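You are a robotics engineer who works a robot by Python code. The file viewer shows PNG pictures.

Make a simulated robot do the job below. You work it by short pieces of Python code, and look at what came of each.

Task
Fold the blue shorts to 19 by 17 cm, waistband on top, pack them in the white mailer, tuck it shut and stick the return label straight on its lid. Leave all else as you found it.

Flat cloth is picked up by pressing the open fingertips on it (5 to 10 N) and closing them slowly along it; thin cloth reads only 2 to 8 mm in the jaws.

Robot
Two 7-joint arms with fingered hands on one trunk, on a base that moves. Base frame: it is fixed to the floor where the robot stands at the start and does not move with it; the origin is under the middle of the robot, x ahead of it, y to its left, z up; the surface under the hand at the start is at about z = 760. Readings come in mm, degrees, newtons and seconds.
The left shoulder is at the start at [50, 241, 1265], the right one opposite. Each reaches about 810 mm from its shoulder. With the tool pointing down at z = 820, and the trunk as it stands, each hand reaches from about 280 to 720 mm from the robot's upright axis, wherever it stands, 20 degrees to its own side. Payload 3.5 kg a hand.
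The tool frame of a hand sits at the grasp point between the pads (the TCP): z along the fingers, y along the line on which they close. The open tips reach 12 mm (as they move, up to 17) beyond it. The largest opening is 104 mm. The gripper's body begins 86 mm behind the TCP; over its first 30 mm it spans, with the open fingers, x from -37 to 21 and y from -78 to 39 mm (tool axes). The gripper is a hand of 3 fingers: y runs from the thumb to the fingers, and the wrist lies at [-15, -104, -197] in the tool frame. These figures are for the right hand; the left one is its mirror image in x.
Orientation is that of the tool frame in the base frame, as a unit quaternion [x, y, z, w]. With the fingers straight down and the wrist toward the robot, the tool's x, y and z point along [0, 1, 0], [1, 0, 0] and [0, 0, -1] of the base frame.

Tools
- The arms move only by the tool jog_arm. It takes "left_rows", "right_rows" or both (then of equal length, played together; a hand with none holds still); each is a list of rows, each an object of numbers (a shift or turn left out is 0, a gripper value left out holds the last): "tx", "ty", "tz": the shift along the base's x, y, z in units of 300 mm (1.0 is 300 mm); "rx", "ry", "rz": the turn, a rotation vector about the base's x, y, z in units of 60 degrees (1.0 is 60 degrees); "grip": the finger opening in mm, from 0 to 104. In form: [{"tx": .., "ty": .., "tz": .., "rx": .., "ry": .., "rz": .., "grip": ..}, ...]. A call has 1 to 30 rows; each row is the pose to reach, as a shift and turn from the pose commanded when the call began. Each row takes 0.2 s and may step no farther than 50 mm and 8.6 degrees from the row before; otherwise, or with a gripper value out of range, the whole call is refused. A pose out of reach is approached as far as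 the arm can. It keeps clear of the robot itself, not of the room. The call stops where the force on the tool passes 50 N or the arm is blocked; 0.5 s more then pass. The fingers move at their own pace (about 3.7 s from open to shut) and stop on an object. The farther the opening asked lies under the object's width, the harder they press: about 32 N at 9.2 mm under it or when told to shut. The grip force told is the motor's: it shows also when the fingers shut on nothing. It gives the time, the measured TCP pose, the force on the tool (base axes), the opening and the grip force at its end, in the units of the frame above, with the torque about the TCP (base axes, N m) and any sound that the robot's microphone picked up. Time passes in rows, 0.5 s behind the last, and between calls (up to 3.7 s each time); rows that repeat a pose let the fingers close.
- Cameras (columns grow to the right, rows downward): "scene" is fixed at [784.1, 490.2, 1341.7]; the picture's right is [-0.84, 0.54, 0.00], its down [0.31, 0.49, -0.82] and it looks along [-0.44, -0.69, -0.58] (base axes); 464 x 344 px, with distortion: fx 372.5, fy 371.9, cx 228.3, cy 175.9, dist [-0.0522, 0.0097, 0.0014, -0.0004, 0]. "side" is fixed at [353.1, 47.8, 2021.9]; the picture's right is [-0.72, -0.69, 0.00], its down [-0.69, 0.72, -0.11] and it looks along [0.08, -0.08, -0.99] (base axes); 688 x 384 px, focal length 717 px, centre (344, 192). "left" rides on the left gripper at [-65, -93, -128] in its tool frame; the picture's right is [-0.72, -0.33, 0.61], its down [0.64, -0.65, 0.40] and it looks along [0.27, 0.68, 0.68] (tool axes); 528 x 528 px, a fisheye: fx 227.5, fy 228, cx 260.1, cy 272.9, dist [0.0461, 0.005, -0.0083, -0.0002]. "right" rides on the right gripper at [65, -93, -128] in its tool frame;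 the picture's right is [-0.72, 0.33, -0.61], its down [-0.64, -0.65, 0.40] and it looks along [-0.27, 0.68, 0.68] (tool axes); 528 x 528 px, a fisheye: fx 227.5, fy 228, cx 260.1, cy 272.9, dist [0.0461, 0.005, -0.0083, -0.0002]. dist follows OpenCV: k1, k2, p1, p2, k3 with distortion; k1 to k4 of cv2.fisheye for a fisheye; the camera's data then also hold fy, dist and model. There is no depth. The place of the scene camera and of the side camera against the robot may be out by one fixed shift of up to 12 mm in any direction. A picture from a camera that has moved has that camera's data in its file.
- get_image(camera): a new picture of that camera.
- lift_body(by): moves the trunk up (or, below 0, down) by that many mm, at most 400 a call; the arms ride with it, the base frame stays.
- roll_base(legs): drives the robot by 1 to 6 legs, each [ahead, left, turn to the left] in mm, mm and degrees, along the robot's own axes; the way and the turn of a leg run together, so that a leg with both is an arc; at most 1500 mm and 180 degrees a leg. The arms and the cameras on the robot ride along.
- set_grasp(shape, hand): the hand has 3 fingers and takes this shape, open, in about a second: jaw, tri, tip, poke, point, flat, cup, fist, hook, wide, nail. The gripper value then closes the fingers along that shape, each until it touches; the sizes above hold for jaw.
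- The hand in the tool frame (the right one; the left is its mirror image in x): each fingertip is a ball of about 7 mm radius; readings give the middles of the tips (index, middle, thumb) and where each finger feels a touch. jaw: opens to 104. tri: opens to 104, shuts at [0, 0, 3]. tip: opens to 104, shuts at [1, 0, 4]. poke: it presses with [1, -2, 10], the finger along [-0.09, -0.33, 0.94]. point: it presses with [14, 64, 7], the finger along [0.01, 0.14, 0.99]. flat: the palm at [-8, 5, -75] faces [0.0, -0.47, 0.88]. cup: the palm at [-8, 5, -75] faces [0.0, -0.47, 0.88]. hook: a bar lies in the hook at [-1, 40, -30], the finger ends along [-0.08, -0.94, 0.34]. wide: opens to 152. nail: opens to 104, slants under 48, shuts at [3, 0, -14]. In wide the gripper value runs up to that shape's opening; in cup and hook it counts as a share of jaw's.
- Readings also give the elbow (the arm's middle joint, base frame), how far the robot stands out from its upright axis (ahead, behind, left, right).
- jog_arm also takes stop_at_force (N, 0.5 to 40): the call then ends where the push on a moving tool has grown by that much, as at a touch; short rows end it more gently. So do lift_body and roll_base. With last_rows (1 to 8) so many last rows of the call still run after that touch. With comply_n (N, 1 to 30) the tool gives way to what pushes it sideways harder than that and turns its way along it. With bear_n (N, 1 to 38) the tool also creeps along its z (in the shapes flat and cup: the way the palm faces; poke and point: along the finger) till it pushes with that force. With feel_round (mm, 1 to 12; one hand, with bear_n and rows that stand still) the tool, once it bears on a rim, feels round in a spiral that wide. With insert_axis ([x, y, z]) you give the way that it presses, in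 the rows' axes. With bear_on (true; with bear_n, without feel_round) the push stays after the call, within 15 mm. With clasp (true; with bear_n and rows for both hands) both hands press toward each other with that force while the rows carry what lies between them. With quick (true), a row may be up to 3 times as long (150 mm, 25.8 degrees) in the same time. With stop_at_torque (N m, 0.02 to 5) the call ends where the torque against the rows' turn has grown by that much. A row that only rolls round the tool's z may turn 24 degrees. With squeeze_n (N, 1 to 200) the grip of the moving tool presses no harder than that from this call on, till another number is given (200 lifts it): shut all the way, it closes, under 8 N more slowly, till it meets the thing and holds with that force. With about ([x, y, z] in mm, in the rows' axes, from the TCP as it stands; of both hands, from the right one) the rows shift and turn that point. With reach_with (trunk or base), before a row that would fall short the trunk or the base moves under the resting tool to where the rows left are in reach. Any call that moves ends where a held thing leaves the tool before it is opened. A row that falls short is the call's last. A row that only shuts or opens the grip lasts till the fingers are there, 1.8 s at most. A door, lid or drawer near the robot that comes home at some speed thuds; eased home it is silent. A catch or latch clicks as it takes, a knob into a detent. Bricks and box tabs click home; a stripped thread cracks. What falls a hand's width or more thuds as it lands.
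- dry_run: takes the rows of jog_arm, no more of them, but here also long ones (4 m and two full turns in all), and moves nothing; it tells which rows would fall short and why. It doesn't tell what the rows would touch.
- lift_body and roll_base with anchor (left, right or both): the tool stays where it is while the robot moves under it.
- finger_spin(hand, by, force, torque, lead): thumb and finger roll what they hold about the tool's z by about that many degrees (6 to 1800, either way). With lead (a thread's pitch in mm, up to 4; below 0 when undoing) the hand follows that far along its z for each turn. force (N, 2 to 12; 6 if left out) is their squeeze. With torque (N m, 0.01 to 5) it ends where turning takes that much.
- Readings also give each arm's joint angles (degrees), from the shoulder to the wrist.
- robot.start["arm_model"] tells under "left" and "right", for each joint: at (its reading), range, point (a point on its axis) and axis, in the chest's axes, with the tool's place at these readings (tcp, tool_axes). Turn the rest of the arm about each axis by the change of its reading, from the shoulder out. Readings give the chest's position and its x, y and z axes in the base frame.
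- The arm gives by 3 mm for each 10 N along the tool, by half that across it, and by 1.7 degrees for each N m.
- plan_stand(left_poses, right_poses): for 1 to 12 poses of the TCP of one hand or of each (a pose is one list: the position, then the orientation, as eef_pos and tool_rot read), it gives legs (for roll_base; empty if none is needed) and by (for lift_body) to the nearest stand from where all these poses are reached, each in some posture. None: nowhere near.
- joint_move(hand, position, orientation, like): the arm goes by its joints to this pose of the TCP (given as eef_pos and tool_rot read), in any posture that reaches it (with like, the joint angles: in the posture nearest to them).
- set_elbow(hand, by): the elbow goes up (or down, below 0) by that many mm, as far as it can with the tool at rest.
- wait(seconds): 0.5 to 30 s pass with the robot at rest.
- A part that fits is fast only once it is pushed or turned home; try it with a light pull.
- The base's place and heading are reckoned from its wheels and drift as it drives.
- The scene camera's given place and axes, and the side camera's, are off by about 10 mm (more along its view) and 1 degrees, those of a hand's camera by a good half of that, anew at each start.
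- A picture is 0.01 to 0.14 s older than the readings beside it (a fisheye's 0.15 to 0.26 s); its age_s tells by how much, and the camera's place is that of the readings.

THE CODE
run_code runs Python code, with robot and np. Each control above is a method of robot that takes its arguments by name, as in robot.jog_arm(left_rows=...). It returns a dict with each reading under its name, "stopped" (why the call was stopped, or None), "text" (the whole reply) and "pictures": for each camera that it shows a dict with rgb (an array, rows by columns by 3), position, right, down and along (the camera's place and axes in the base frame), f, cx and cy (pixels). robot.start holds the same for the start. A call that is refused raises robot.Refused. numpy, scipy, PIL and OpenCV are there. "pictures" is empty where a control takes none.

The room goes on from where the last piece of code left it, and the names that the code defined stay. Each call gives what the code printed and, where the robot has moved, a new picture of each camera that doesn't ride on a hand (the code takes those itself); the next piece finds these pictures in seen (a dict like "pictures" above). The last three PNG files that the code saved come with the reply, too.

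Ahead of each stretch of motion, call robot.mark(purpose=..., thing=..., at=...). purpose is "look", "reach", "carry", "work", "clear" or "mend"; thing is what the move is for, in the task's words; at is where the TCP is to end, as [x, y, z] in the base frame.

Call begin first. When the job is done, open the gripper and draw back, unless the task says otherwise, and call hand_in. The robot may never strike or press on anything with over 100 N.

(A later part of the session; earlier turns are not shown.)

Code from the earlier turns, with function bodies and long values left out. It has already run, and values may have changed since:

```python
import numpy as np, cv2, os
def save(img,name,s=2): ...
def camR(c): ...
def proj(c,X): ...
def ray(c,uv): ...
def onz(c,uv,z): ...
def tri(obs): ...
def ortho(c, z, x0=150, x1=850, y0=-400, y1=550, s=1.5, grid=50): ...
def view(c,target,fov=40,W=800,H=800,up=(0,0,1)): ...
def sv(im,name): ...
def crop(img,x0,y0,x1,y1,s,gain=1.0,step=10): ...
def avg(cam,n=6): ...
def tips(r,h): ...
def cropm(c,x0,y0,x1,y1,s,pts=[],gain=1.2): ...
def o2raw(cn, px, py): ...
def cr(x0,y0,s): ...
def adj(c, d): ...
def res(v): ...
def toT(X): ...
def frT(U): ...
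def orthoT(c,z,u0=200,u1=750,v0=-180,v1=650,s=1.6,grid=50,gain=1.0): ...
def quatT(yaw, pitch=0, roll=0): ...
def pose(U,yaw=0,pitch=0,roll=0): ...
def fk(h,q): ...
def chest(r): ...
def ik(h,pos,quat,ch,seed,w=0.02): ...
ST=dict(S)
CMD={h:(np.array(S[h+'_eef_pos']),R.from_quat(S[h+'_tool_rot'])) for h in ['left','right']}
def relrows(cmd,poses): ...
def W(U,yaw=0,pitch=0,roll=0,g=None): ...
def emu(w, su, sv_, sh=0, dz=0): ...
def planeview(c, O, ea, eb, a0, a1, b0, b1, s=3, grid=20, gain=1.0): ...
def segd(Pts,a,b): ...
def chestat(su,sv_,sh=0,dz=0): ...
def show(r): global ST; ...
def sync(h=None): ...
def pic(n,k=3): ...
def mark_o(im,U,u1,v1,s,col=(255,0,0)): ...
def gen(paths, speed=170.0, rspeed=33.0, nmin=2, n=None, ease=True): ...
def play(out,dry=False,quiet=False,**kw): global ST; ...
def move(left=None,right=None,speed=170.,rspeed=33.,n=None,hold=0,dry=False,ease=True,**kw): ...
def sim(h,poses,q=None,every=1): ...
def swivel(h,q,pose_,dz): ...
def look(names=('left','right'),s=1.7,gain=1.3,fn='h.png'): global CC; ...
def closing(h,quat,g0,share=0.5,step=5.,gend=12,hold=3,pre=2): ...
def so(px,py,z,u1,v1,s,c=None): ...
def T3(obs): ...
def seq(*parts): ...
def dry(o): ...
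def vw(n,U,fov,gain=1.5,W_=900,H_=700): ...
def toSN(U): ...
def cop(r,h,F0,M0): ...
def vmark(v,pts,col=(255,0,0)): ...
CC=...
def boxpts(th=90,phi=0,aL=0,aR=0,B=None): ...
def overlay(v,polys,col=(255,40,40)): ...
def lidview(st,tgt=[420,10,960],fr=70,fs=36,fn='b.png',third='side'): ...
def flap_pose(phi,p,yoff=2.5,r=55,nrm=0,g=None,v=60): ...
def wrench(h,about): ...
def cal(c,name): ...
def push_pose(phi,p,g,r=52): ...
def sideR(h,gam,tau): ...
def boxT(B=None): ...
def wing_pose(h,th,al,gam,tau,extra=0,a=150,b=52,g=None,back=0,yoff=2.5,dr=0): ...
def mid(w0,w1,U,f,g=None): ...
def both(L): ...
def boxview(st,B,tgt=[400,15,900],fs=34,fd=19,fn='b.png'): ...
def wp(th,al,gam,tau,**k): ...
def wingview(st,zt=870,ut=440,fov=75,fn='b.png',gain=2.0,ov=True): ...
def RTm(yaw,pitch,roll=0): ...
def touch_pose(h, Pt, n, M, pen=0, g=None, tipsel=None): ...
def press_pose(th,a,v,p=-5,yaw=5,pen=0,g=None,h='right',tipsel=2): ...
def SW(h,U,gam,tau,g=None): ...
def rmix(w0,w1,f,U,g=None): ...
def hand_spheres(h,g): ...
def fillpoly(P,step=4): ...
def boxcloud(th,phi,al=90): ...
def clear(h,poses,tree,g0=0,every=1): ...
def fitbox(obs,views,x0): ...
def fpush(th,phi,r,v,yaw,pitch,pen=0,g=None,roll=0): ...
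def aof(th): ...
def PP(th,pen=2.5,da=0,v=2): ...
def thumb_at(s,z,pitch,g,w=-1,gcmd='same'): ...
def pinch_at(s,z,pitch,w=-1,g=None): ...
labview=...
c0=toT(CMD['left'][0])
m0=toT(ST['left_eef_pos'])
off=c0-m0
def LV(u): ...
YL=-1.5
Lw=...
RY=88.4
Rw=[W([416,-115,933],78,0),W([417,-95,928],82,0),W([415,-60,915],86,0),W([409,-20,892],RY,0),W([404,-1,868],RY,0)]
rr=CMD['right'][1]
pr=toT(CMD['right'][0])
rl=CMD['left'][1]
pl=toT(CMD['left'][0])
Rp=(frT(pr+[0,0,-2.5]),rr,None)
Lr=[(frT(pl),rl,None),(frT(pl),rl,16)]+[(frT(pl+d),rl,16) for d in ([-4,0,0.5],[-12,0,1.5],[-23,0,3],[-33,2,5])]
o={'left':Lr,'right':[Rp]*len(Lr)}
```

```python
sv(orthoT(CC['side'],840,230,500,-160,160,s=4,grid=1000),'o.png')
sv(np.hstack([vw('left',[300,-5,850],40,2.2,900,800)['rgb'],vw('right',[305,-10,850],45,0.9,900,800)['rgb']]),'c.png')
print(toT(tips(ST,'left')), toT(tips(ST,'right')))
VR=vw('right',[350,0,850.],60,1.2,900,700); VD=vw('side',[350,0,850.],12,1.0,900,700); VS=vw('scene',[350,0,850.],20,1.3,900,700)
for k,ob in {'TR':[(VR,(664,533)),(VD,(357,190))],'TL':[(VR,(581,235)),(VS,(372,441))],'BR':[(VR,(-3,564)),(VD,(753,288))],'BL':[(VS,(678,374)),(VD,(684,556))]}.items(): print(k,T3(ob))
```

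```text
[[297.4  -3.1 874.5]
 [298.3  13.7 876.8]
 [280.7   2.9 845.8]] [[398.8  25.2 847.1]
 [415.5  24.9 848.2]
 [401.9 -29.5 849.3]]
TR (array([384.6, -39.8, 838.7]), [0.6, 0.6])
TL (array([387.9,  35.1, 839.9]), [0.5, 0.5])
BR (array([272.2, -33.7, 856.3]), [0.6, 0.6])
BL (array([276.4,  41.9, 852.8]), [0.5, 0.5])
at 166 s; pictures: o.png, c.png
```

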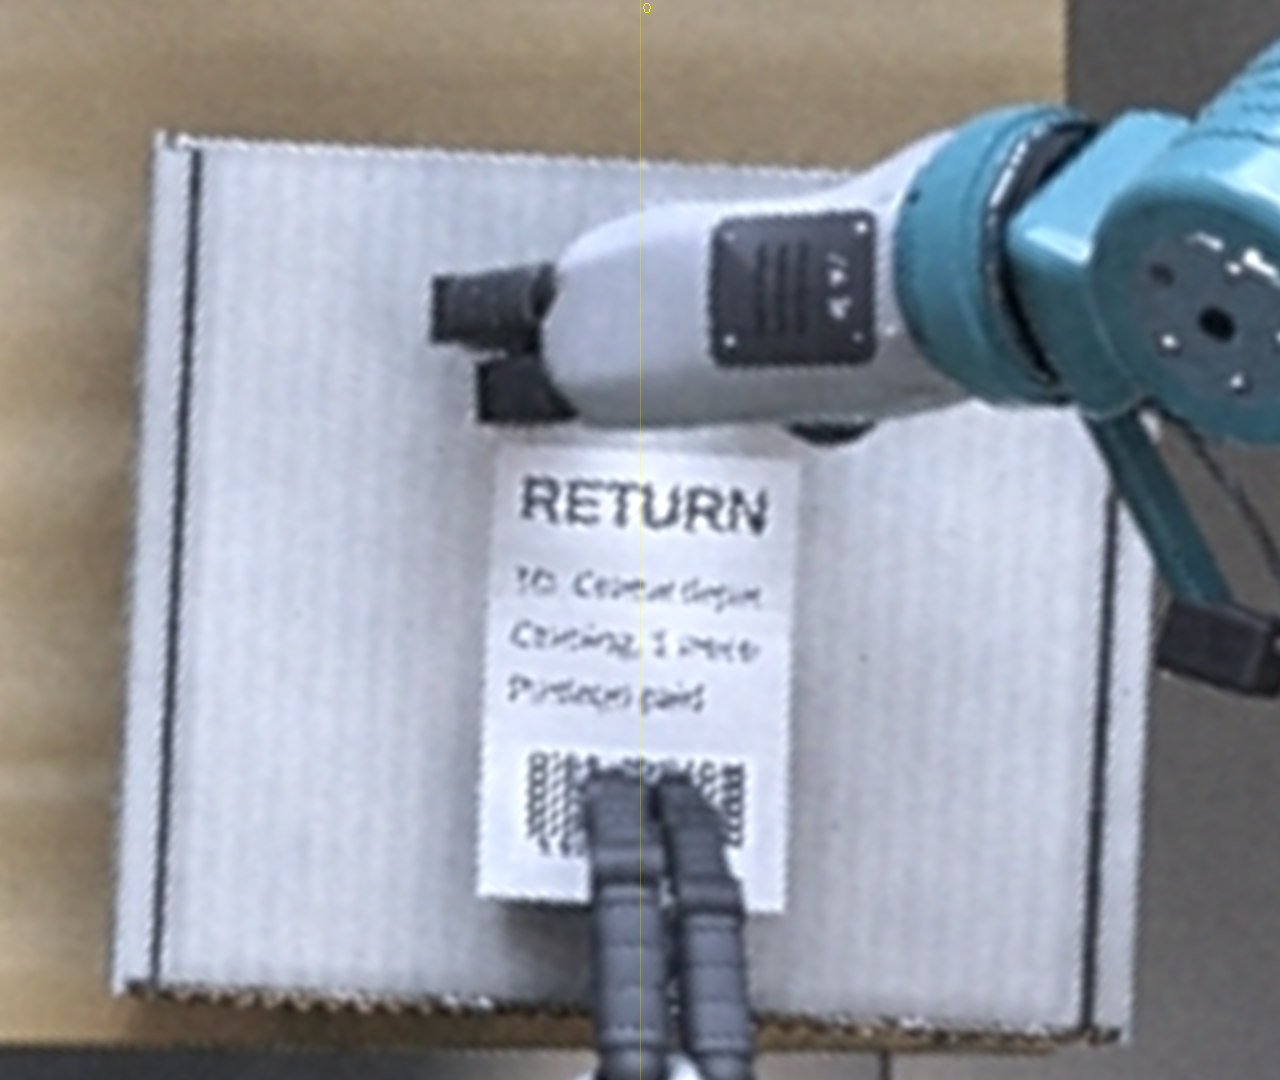

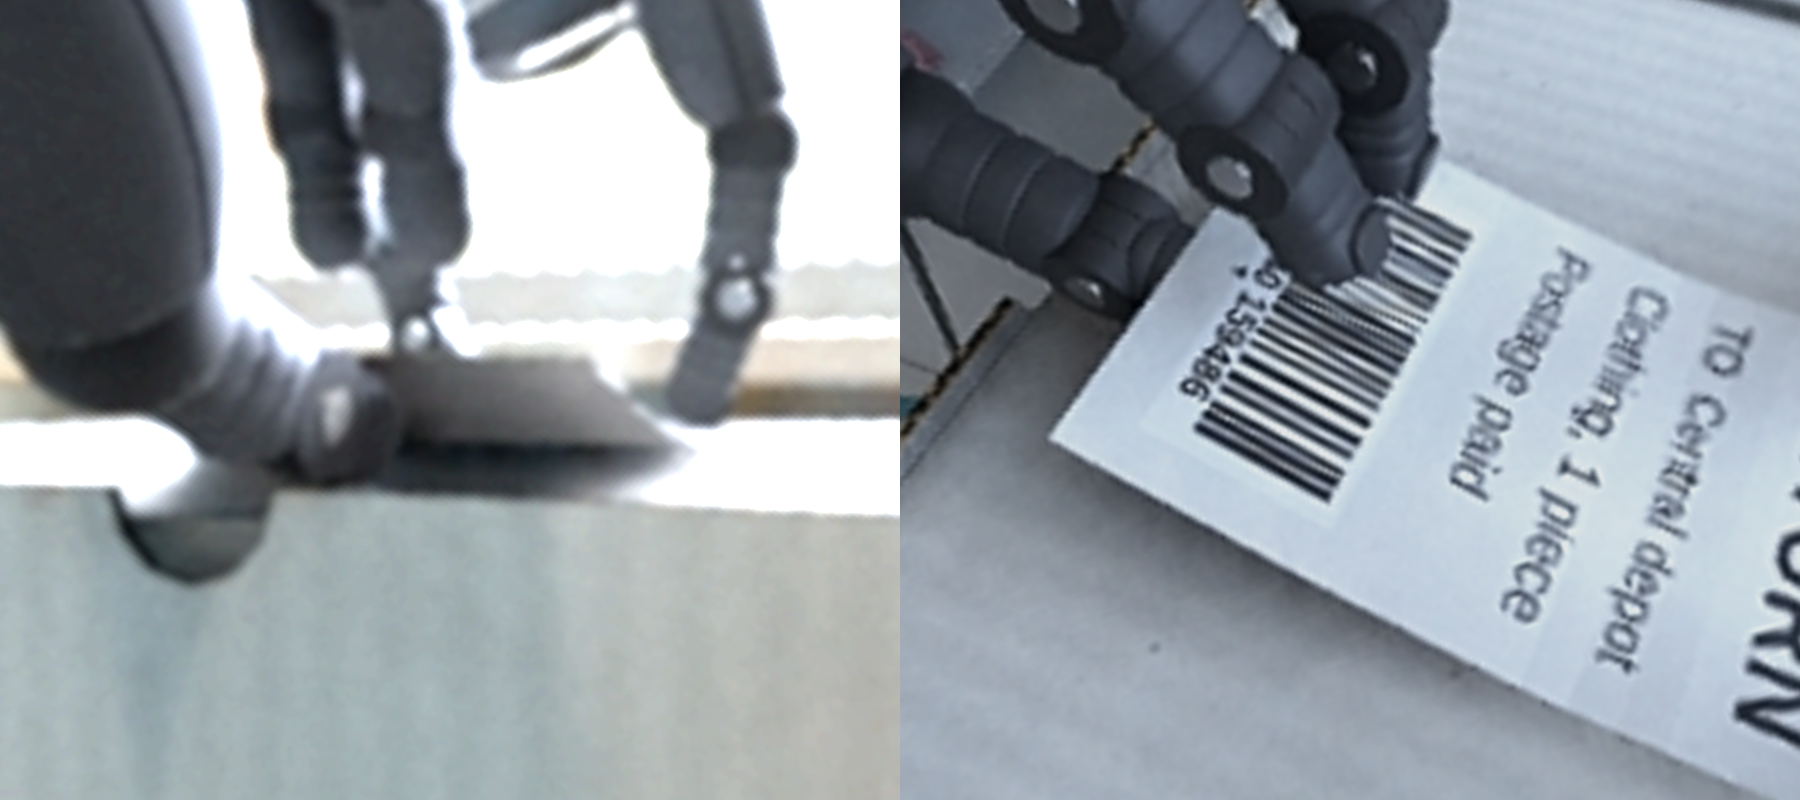

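```python
RY=87.2
robot.mark(purpose='mend',thing="return label",at=[round(x) for x in frT([364,0,850])])
Rw=[W([399,-1.3,858],RY,0),W([372,-.3,858],RY,0),W([365,0,851.5],RY,0)]
o=gen({'right':Rw},speed=55); print(len(o['right']))
r=play(o,quiet=True)
o={'right':[(CMD['right'][0],CMD['right'][1],None)]*4}
r=play(o,bear_n=16,bear_on=True)
print(r['text'][-500:])
look(); labview(tgt=np.array([330,0,850.]),f=(70,60,20,12))
print(toT(tips(ST,'right')),toT(tips(ST,'left')))
```

```text
5
t 168.9 stopped: None base [-82.4, 50.7, -20.8] chest [-49.6, 40.4, 1267.2]
left T [286.2   2.  865.1] y [0.5, -0.0, 0.87] z [0.87, -0.03, -0.5] F [0.7 0.3 2.5] gap 15.5 gf 0.1 el [ 20.8 282.  969. ]
    q [15.7, 9.6, -84.8, 83.6, -87.4, -82.3, 106.7] tips [[-5.3, 13.5, 4.3], [11.5, 15.8, 3.4], [0.4, -15.4, 2.7]]
right T [364.8   0.6 851.2] y [0.05, 1.0, 0.0] z [0.0, 0.0, -1.0] F [-1.7 -1.8 16.3] gap 41.4 gf 0.0 el [ 196.8 -313.4 1101. ]
    q [58.6, 23.1, -76.4, 79.5, 82.0, -52.4, -42.6] tips [[6.0, 26.7, 4.7], [-10.7, 27.0, 3.6], [0.9, -29.4, 3.0]]
  * left_mean force [2.05, 0.13, 1.96]
  * right_mean force [-1.65, -1.18, 13.69]
  * right_still pressing with 16
  * right_touch [[10.3, 29.0, 12.1], [-11.8, 24.9, 11.2], [3.1, -32.6, 12.5]]
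  * right joints allow a turn about the tool's z of [160.0, -60.0]
  synced right 0.7
]
right_touch: [[10.3, 29.0, 12.1], [-11.8, 24.9, 11.2], [3.1, -32.6, 12.5]]
right_joint angles: [58.6, 23.1, -76.4, 79.5, 82.0, -52.4, -42.6]
right_elbow: [72.0, -363.0, 1101.0]
right joints allow a turn about the tool's z of: [160.0, -60.0]
trunk travel left (down, up): [-361.0, 393.0]
robot x, y, heading: [-82.4, 50.7, -20.8]
stands out: [520.0, 240.0, 320.0, 400.0]
chest position: [-49.6, 40.4, 1267.2]
chest axes: [[0.9306, -0.3567, -0.0825], [0.3579, 0.9338, 0.0], [0.0771, -0.0296, 0.9966]]
[[360.1  27.5 846.6]
 [376.7  27.1 847.7]
 [362.6 -28.7 848.1]] [[296.5  -3.5 874.8]
 [297.3  13.3 877. ]
 [280.9   2.4 850.4]]
at 169 s; pictures: scene, side, h.png, c.png
```

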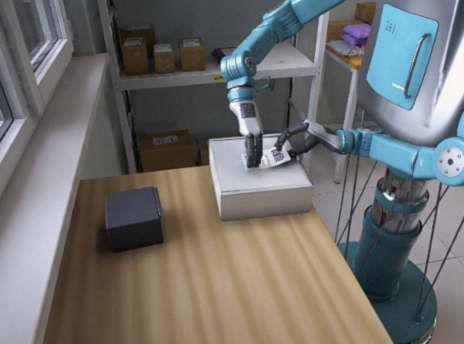

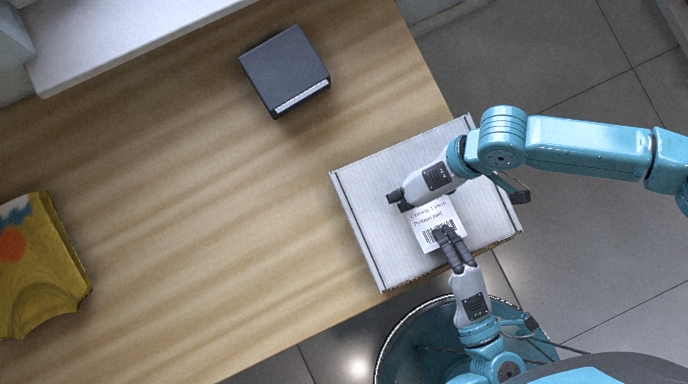

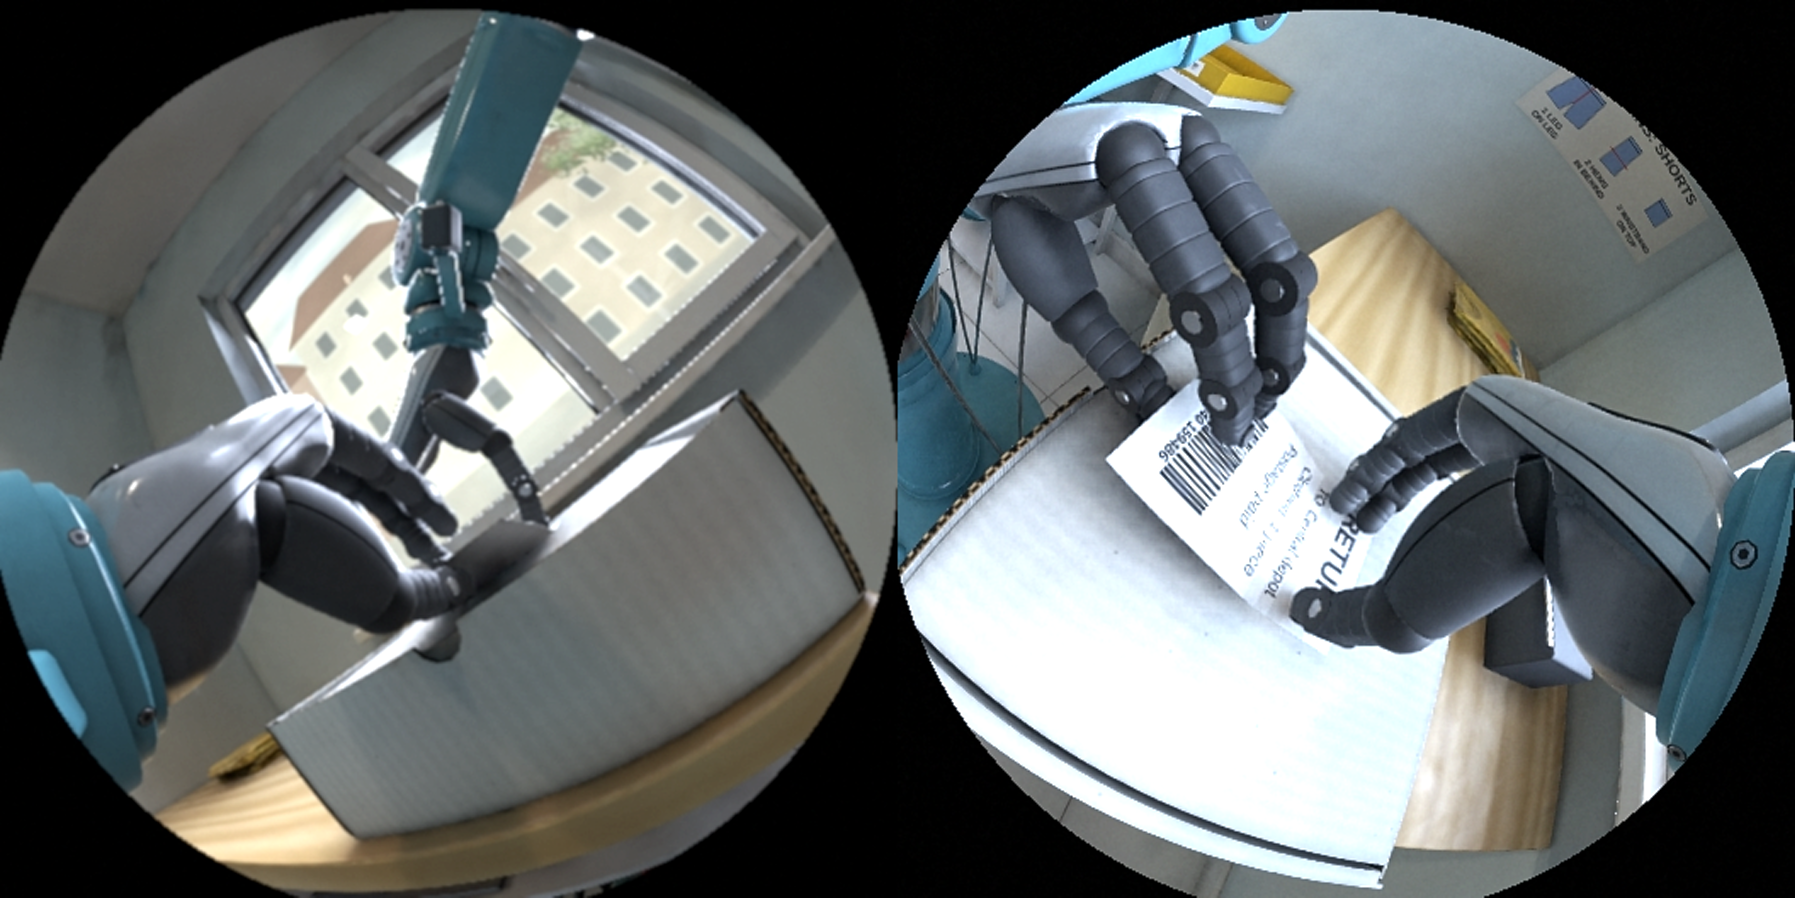

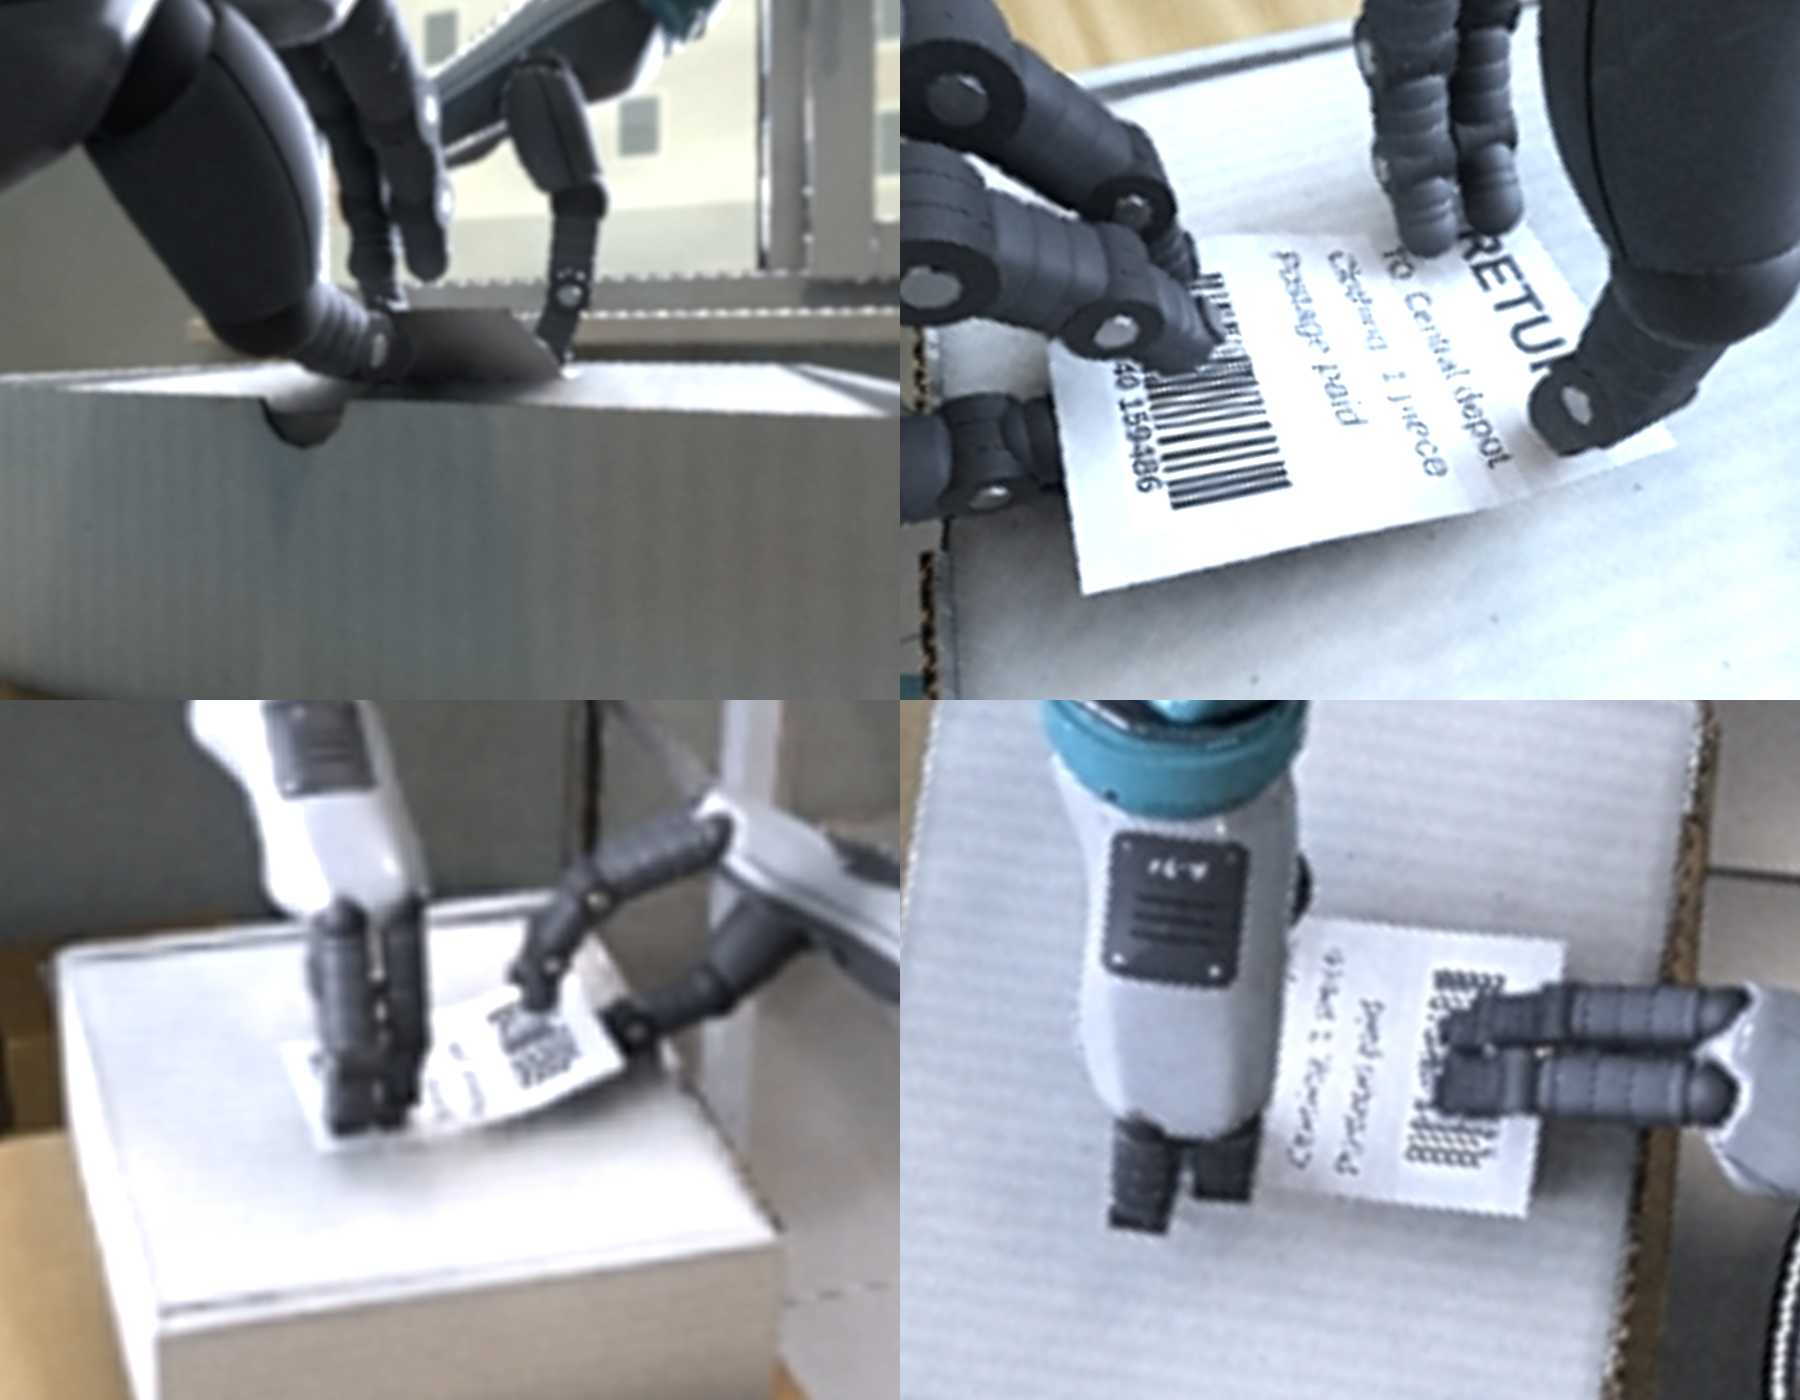

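```python
rl=CMD['left'][1]; pl=toT(CMD['left'][0])
robot.mark(purpose='clear',thing="return label",at=[round(x) for x in frT(pl+[-22,0,0])])
o={'left':[(frT(pl+d),rl,None) for d in ([-2.5,0,0],[-6,0,0],[-9.5,0,0],[-12,0,0])]}
r=play(o,stop_at_force=7)
look(); labview(tgt=np.array([330,0,850.]),f=(70,60,20,12))
print(toT(tips(ST,'right')),toT(tips(ST,'left')))
```

```text
t 170.8 stopped: None base [-82.4, 50.6, -20.8] chest [-49.5, 40.3, 1267.2]
left T [274.8   2.3 864.7] y [0.49, -0.0, 0.87] z [0.87, -0.03, -0.49] F [0.8 0.6 1.8] gap 15.4 gf 0.1 el [ 13.7 283.6 968. ]
    q [14.6, 9.8, -85.4, 84.3, -88.4, -83.3, 106.3] tips [[-5.3, 13.5, 4.3], [11.5, 15.8, 3.4], [0.4, -15.4, 2.7]]
right T [365.2   1.  851.1] y [0.05, 1.0, -0.0] z [0.01, -0.0, -1.0] F [-1.5 -0.9 15.2] gap 40.7 gf 2.4 el [ 196.8 -313.4 1101. ]
    q [58.6, 23.0, -76.5, 79.5, 81.8, -52.3, -42.5] tips [[6.2, 25.2, 2.8], [-10.7, 26.3, 2.8], [-0.1, -27.8, 2.7]]
  * right_still pressing with 16
  * right_touch [None, [-11.5, 24.6, 10.9], [4.8, -31.0, 12.7]]
  * left joints allow a turn about the tool's z of [260.0, -30.0]
[[360.2  26.5 848.2]
 [377.1  26.8 848.3]
 [363.9 -26.7 848.4]] [[285.   -3.2 874.4]
 [285.9  13.6 876.6]
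 [269.5   2.6 850. ]]
at 171 s; pictures: scene, side, h.png, c.png
```

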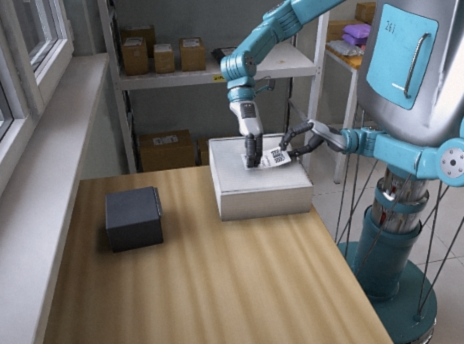

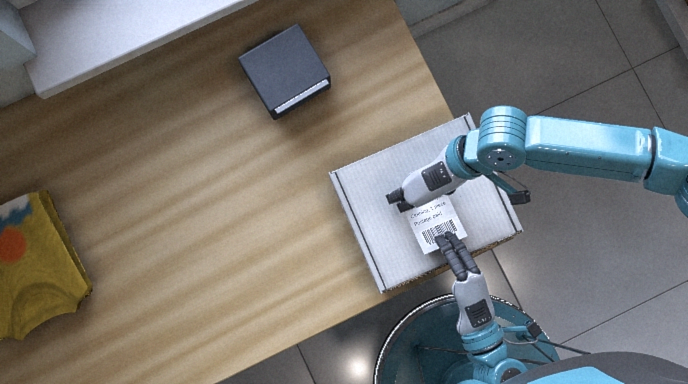

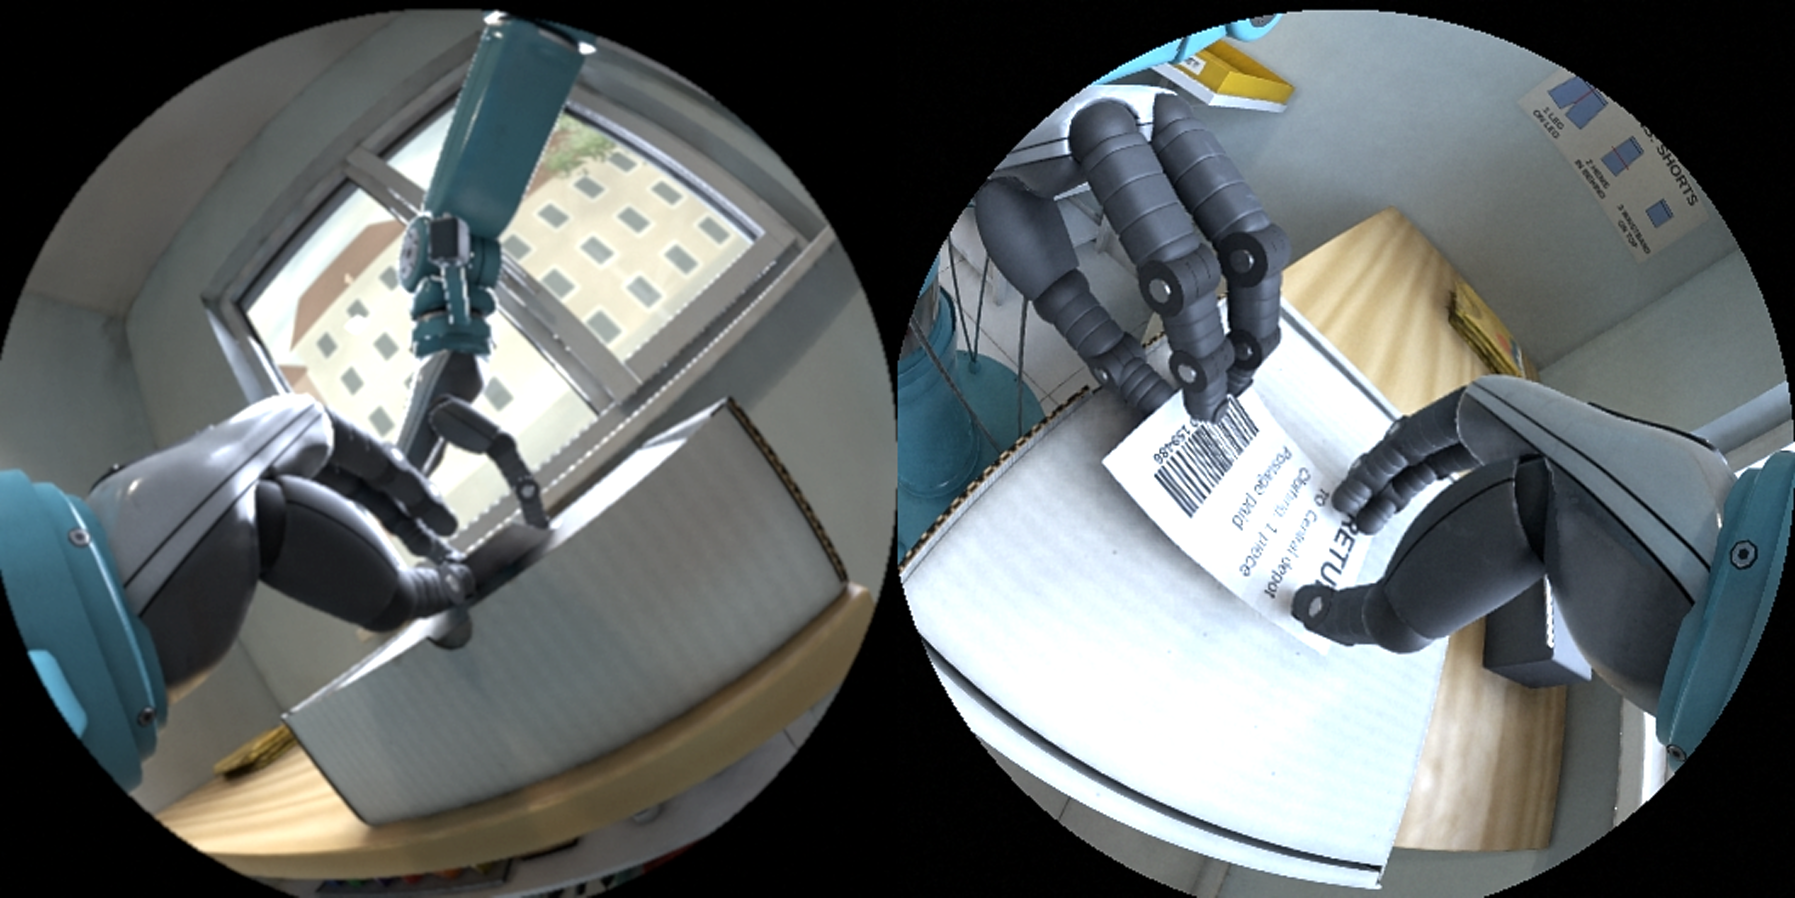

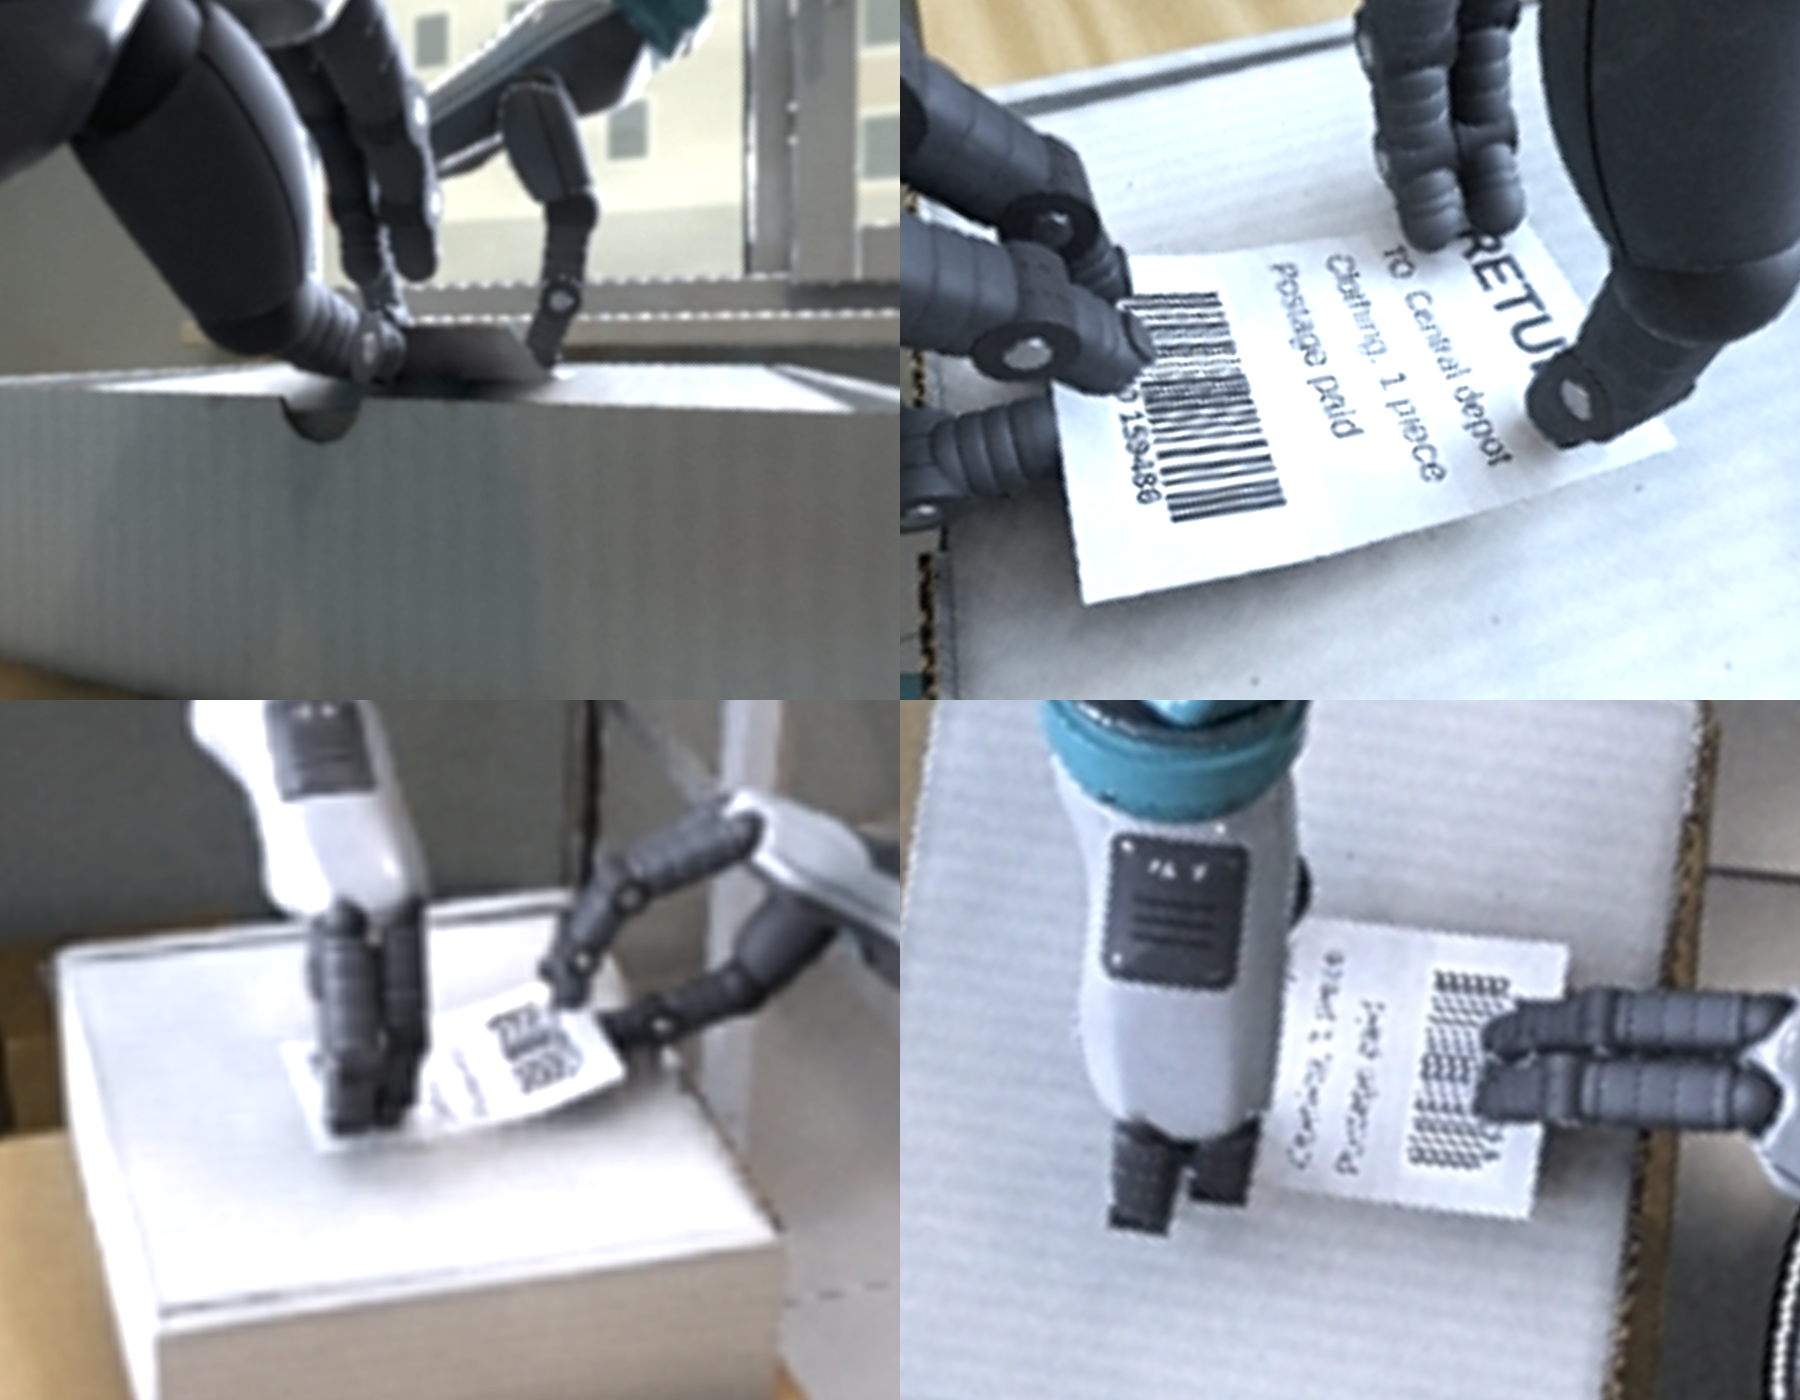

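```python
Lw=[W([261,3,866],-2,59),W([258,45,874],-8,50),W([276,82,868],-15,40)]
o=gen({'left':Lw},speed=70,rspeed=30); print(len(o['left'])); clear('left',o['left'],boxcloud(0,90),16)
robot.mark(purpose='reach',thing="white mailer",at=[round(x) for x in Lw[-1][0]])
if dry(o):
    r=play(o)
    look(); labview(tgt=np.array([330,0,845.]),f=(70,60,20,12))
    print(toT(tips(ST,'right')),toT(tips(ST,'left')))
```

```text
8
0 [265.   2. 865.] [('ttip', 1), ('t1', 13)] zmin 826
1 [260.   6. 867.] [('ttip', 2), ('t1', 19)] zmin 833
2 [258.  19. 870.] [('ttip', 6), ('t1', 24)] zmin 844
3 [258.  37. 873.] [('ttip', 10), ('t1', 28)] zmin 852
4 [260.  53. 874.] [('ttip', 10), ('t1', 29)] zmin 853
5 [265.  65. 872.] [('ttip', 9), ('t1', 26)] zmin 852
6 [271.  75. 870.] [('ttip', 8), ('t1', 22)] zmin 850
7 [276.  82. 868.] [('ttip', 7), ('t1', 19)] zmin 848
t 172.9 stopped: None base [-82.4, 50.6, -20.8] chest [-49.4, 40.3, 1266.7]
left T [276.   81.1 869.3] y [0.74, -0.19, 0.65] z [0.62, -0.17, -0.76] F [0.7 0.2 0.8] gap 15.4 gf 0.2 el [  27.9  417.4 1015. ]
    q [18.8, 36.6, -81.9, 116.9, -60.3, -64.8, 92.7] tips [[-6.3, 15.0, 3.8], [11.5, 15.8, 3.4], [0.4, -15.4, 2.7]]
right T [365.2   1.  851.2] y [0.05, 1.0, -0.0] z [0.01, -0.0, -1.0] F [-1.1 -0.3 15. ] gap 40.6 gf 2.1 el [ 196.8 -313.4 1100. ]
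    q [58.7, 23.1, -76.5, 79.6, 81.8, -52.3, -42.4] tips [[5.9, 26.7, 2.7], [-10.7, 26.3, 2.8], [-0.1, -27.8, 2.7]]
  * right_still pressing with 16
  * right_touch [None, [-12.3, 23.6, 10.6], [4.0, -31.0, 12.1]]
  * left joints allow a turn about the tool's z of [300.0, -90.0]
[[360.6  28.  848.4]
 [377.1  26.8 848.4]
 [363.9 -26.7 848.5]] [[287.9  71.5 876.1]
 [292.8  88.6 876.8]
 [266.4  84.  857.3]]
at 173 s; pictures: scene, side, h.png, c.png
```

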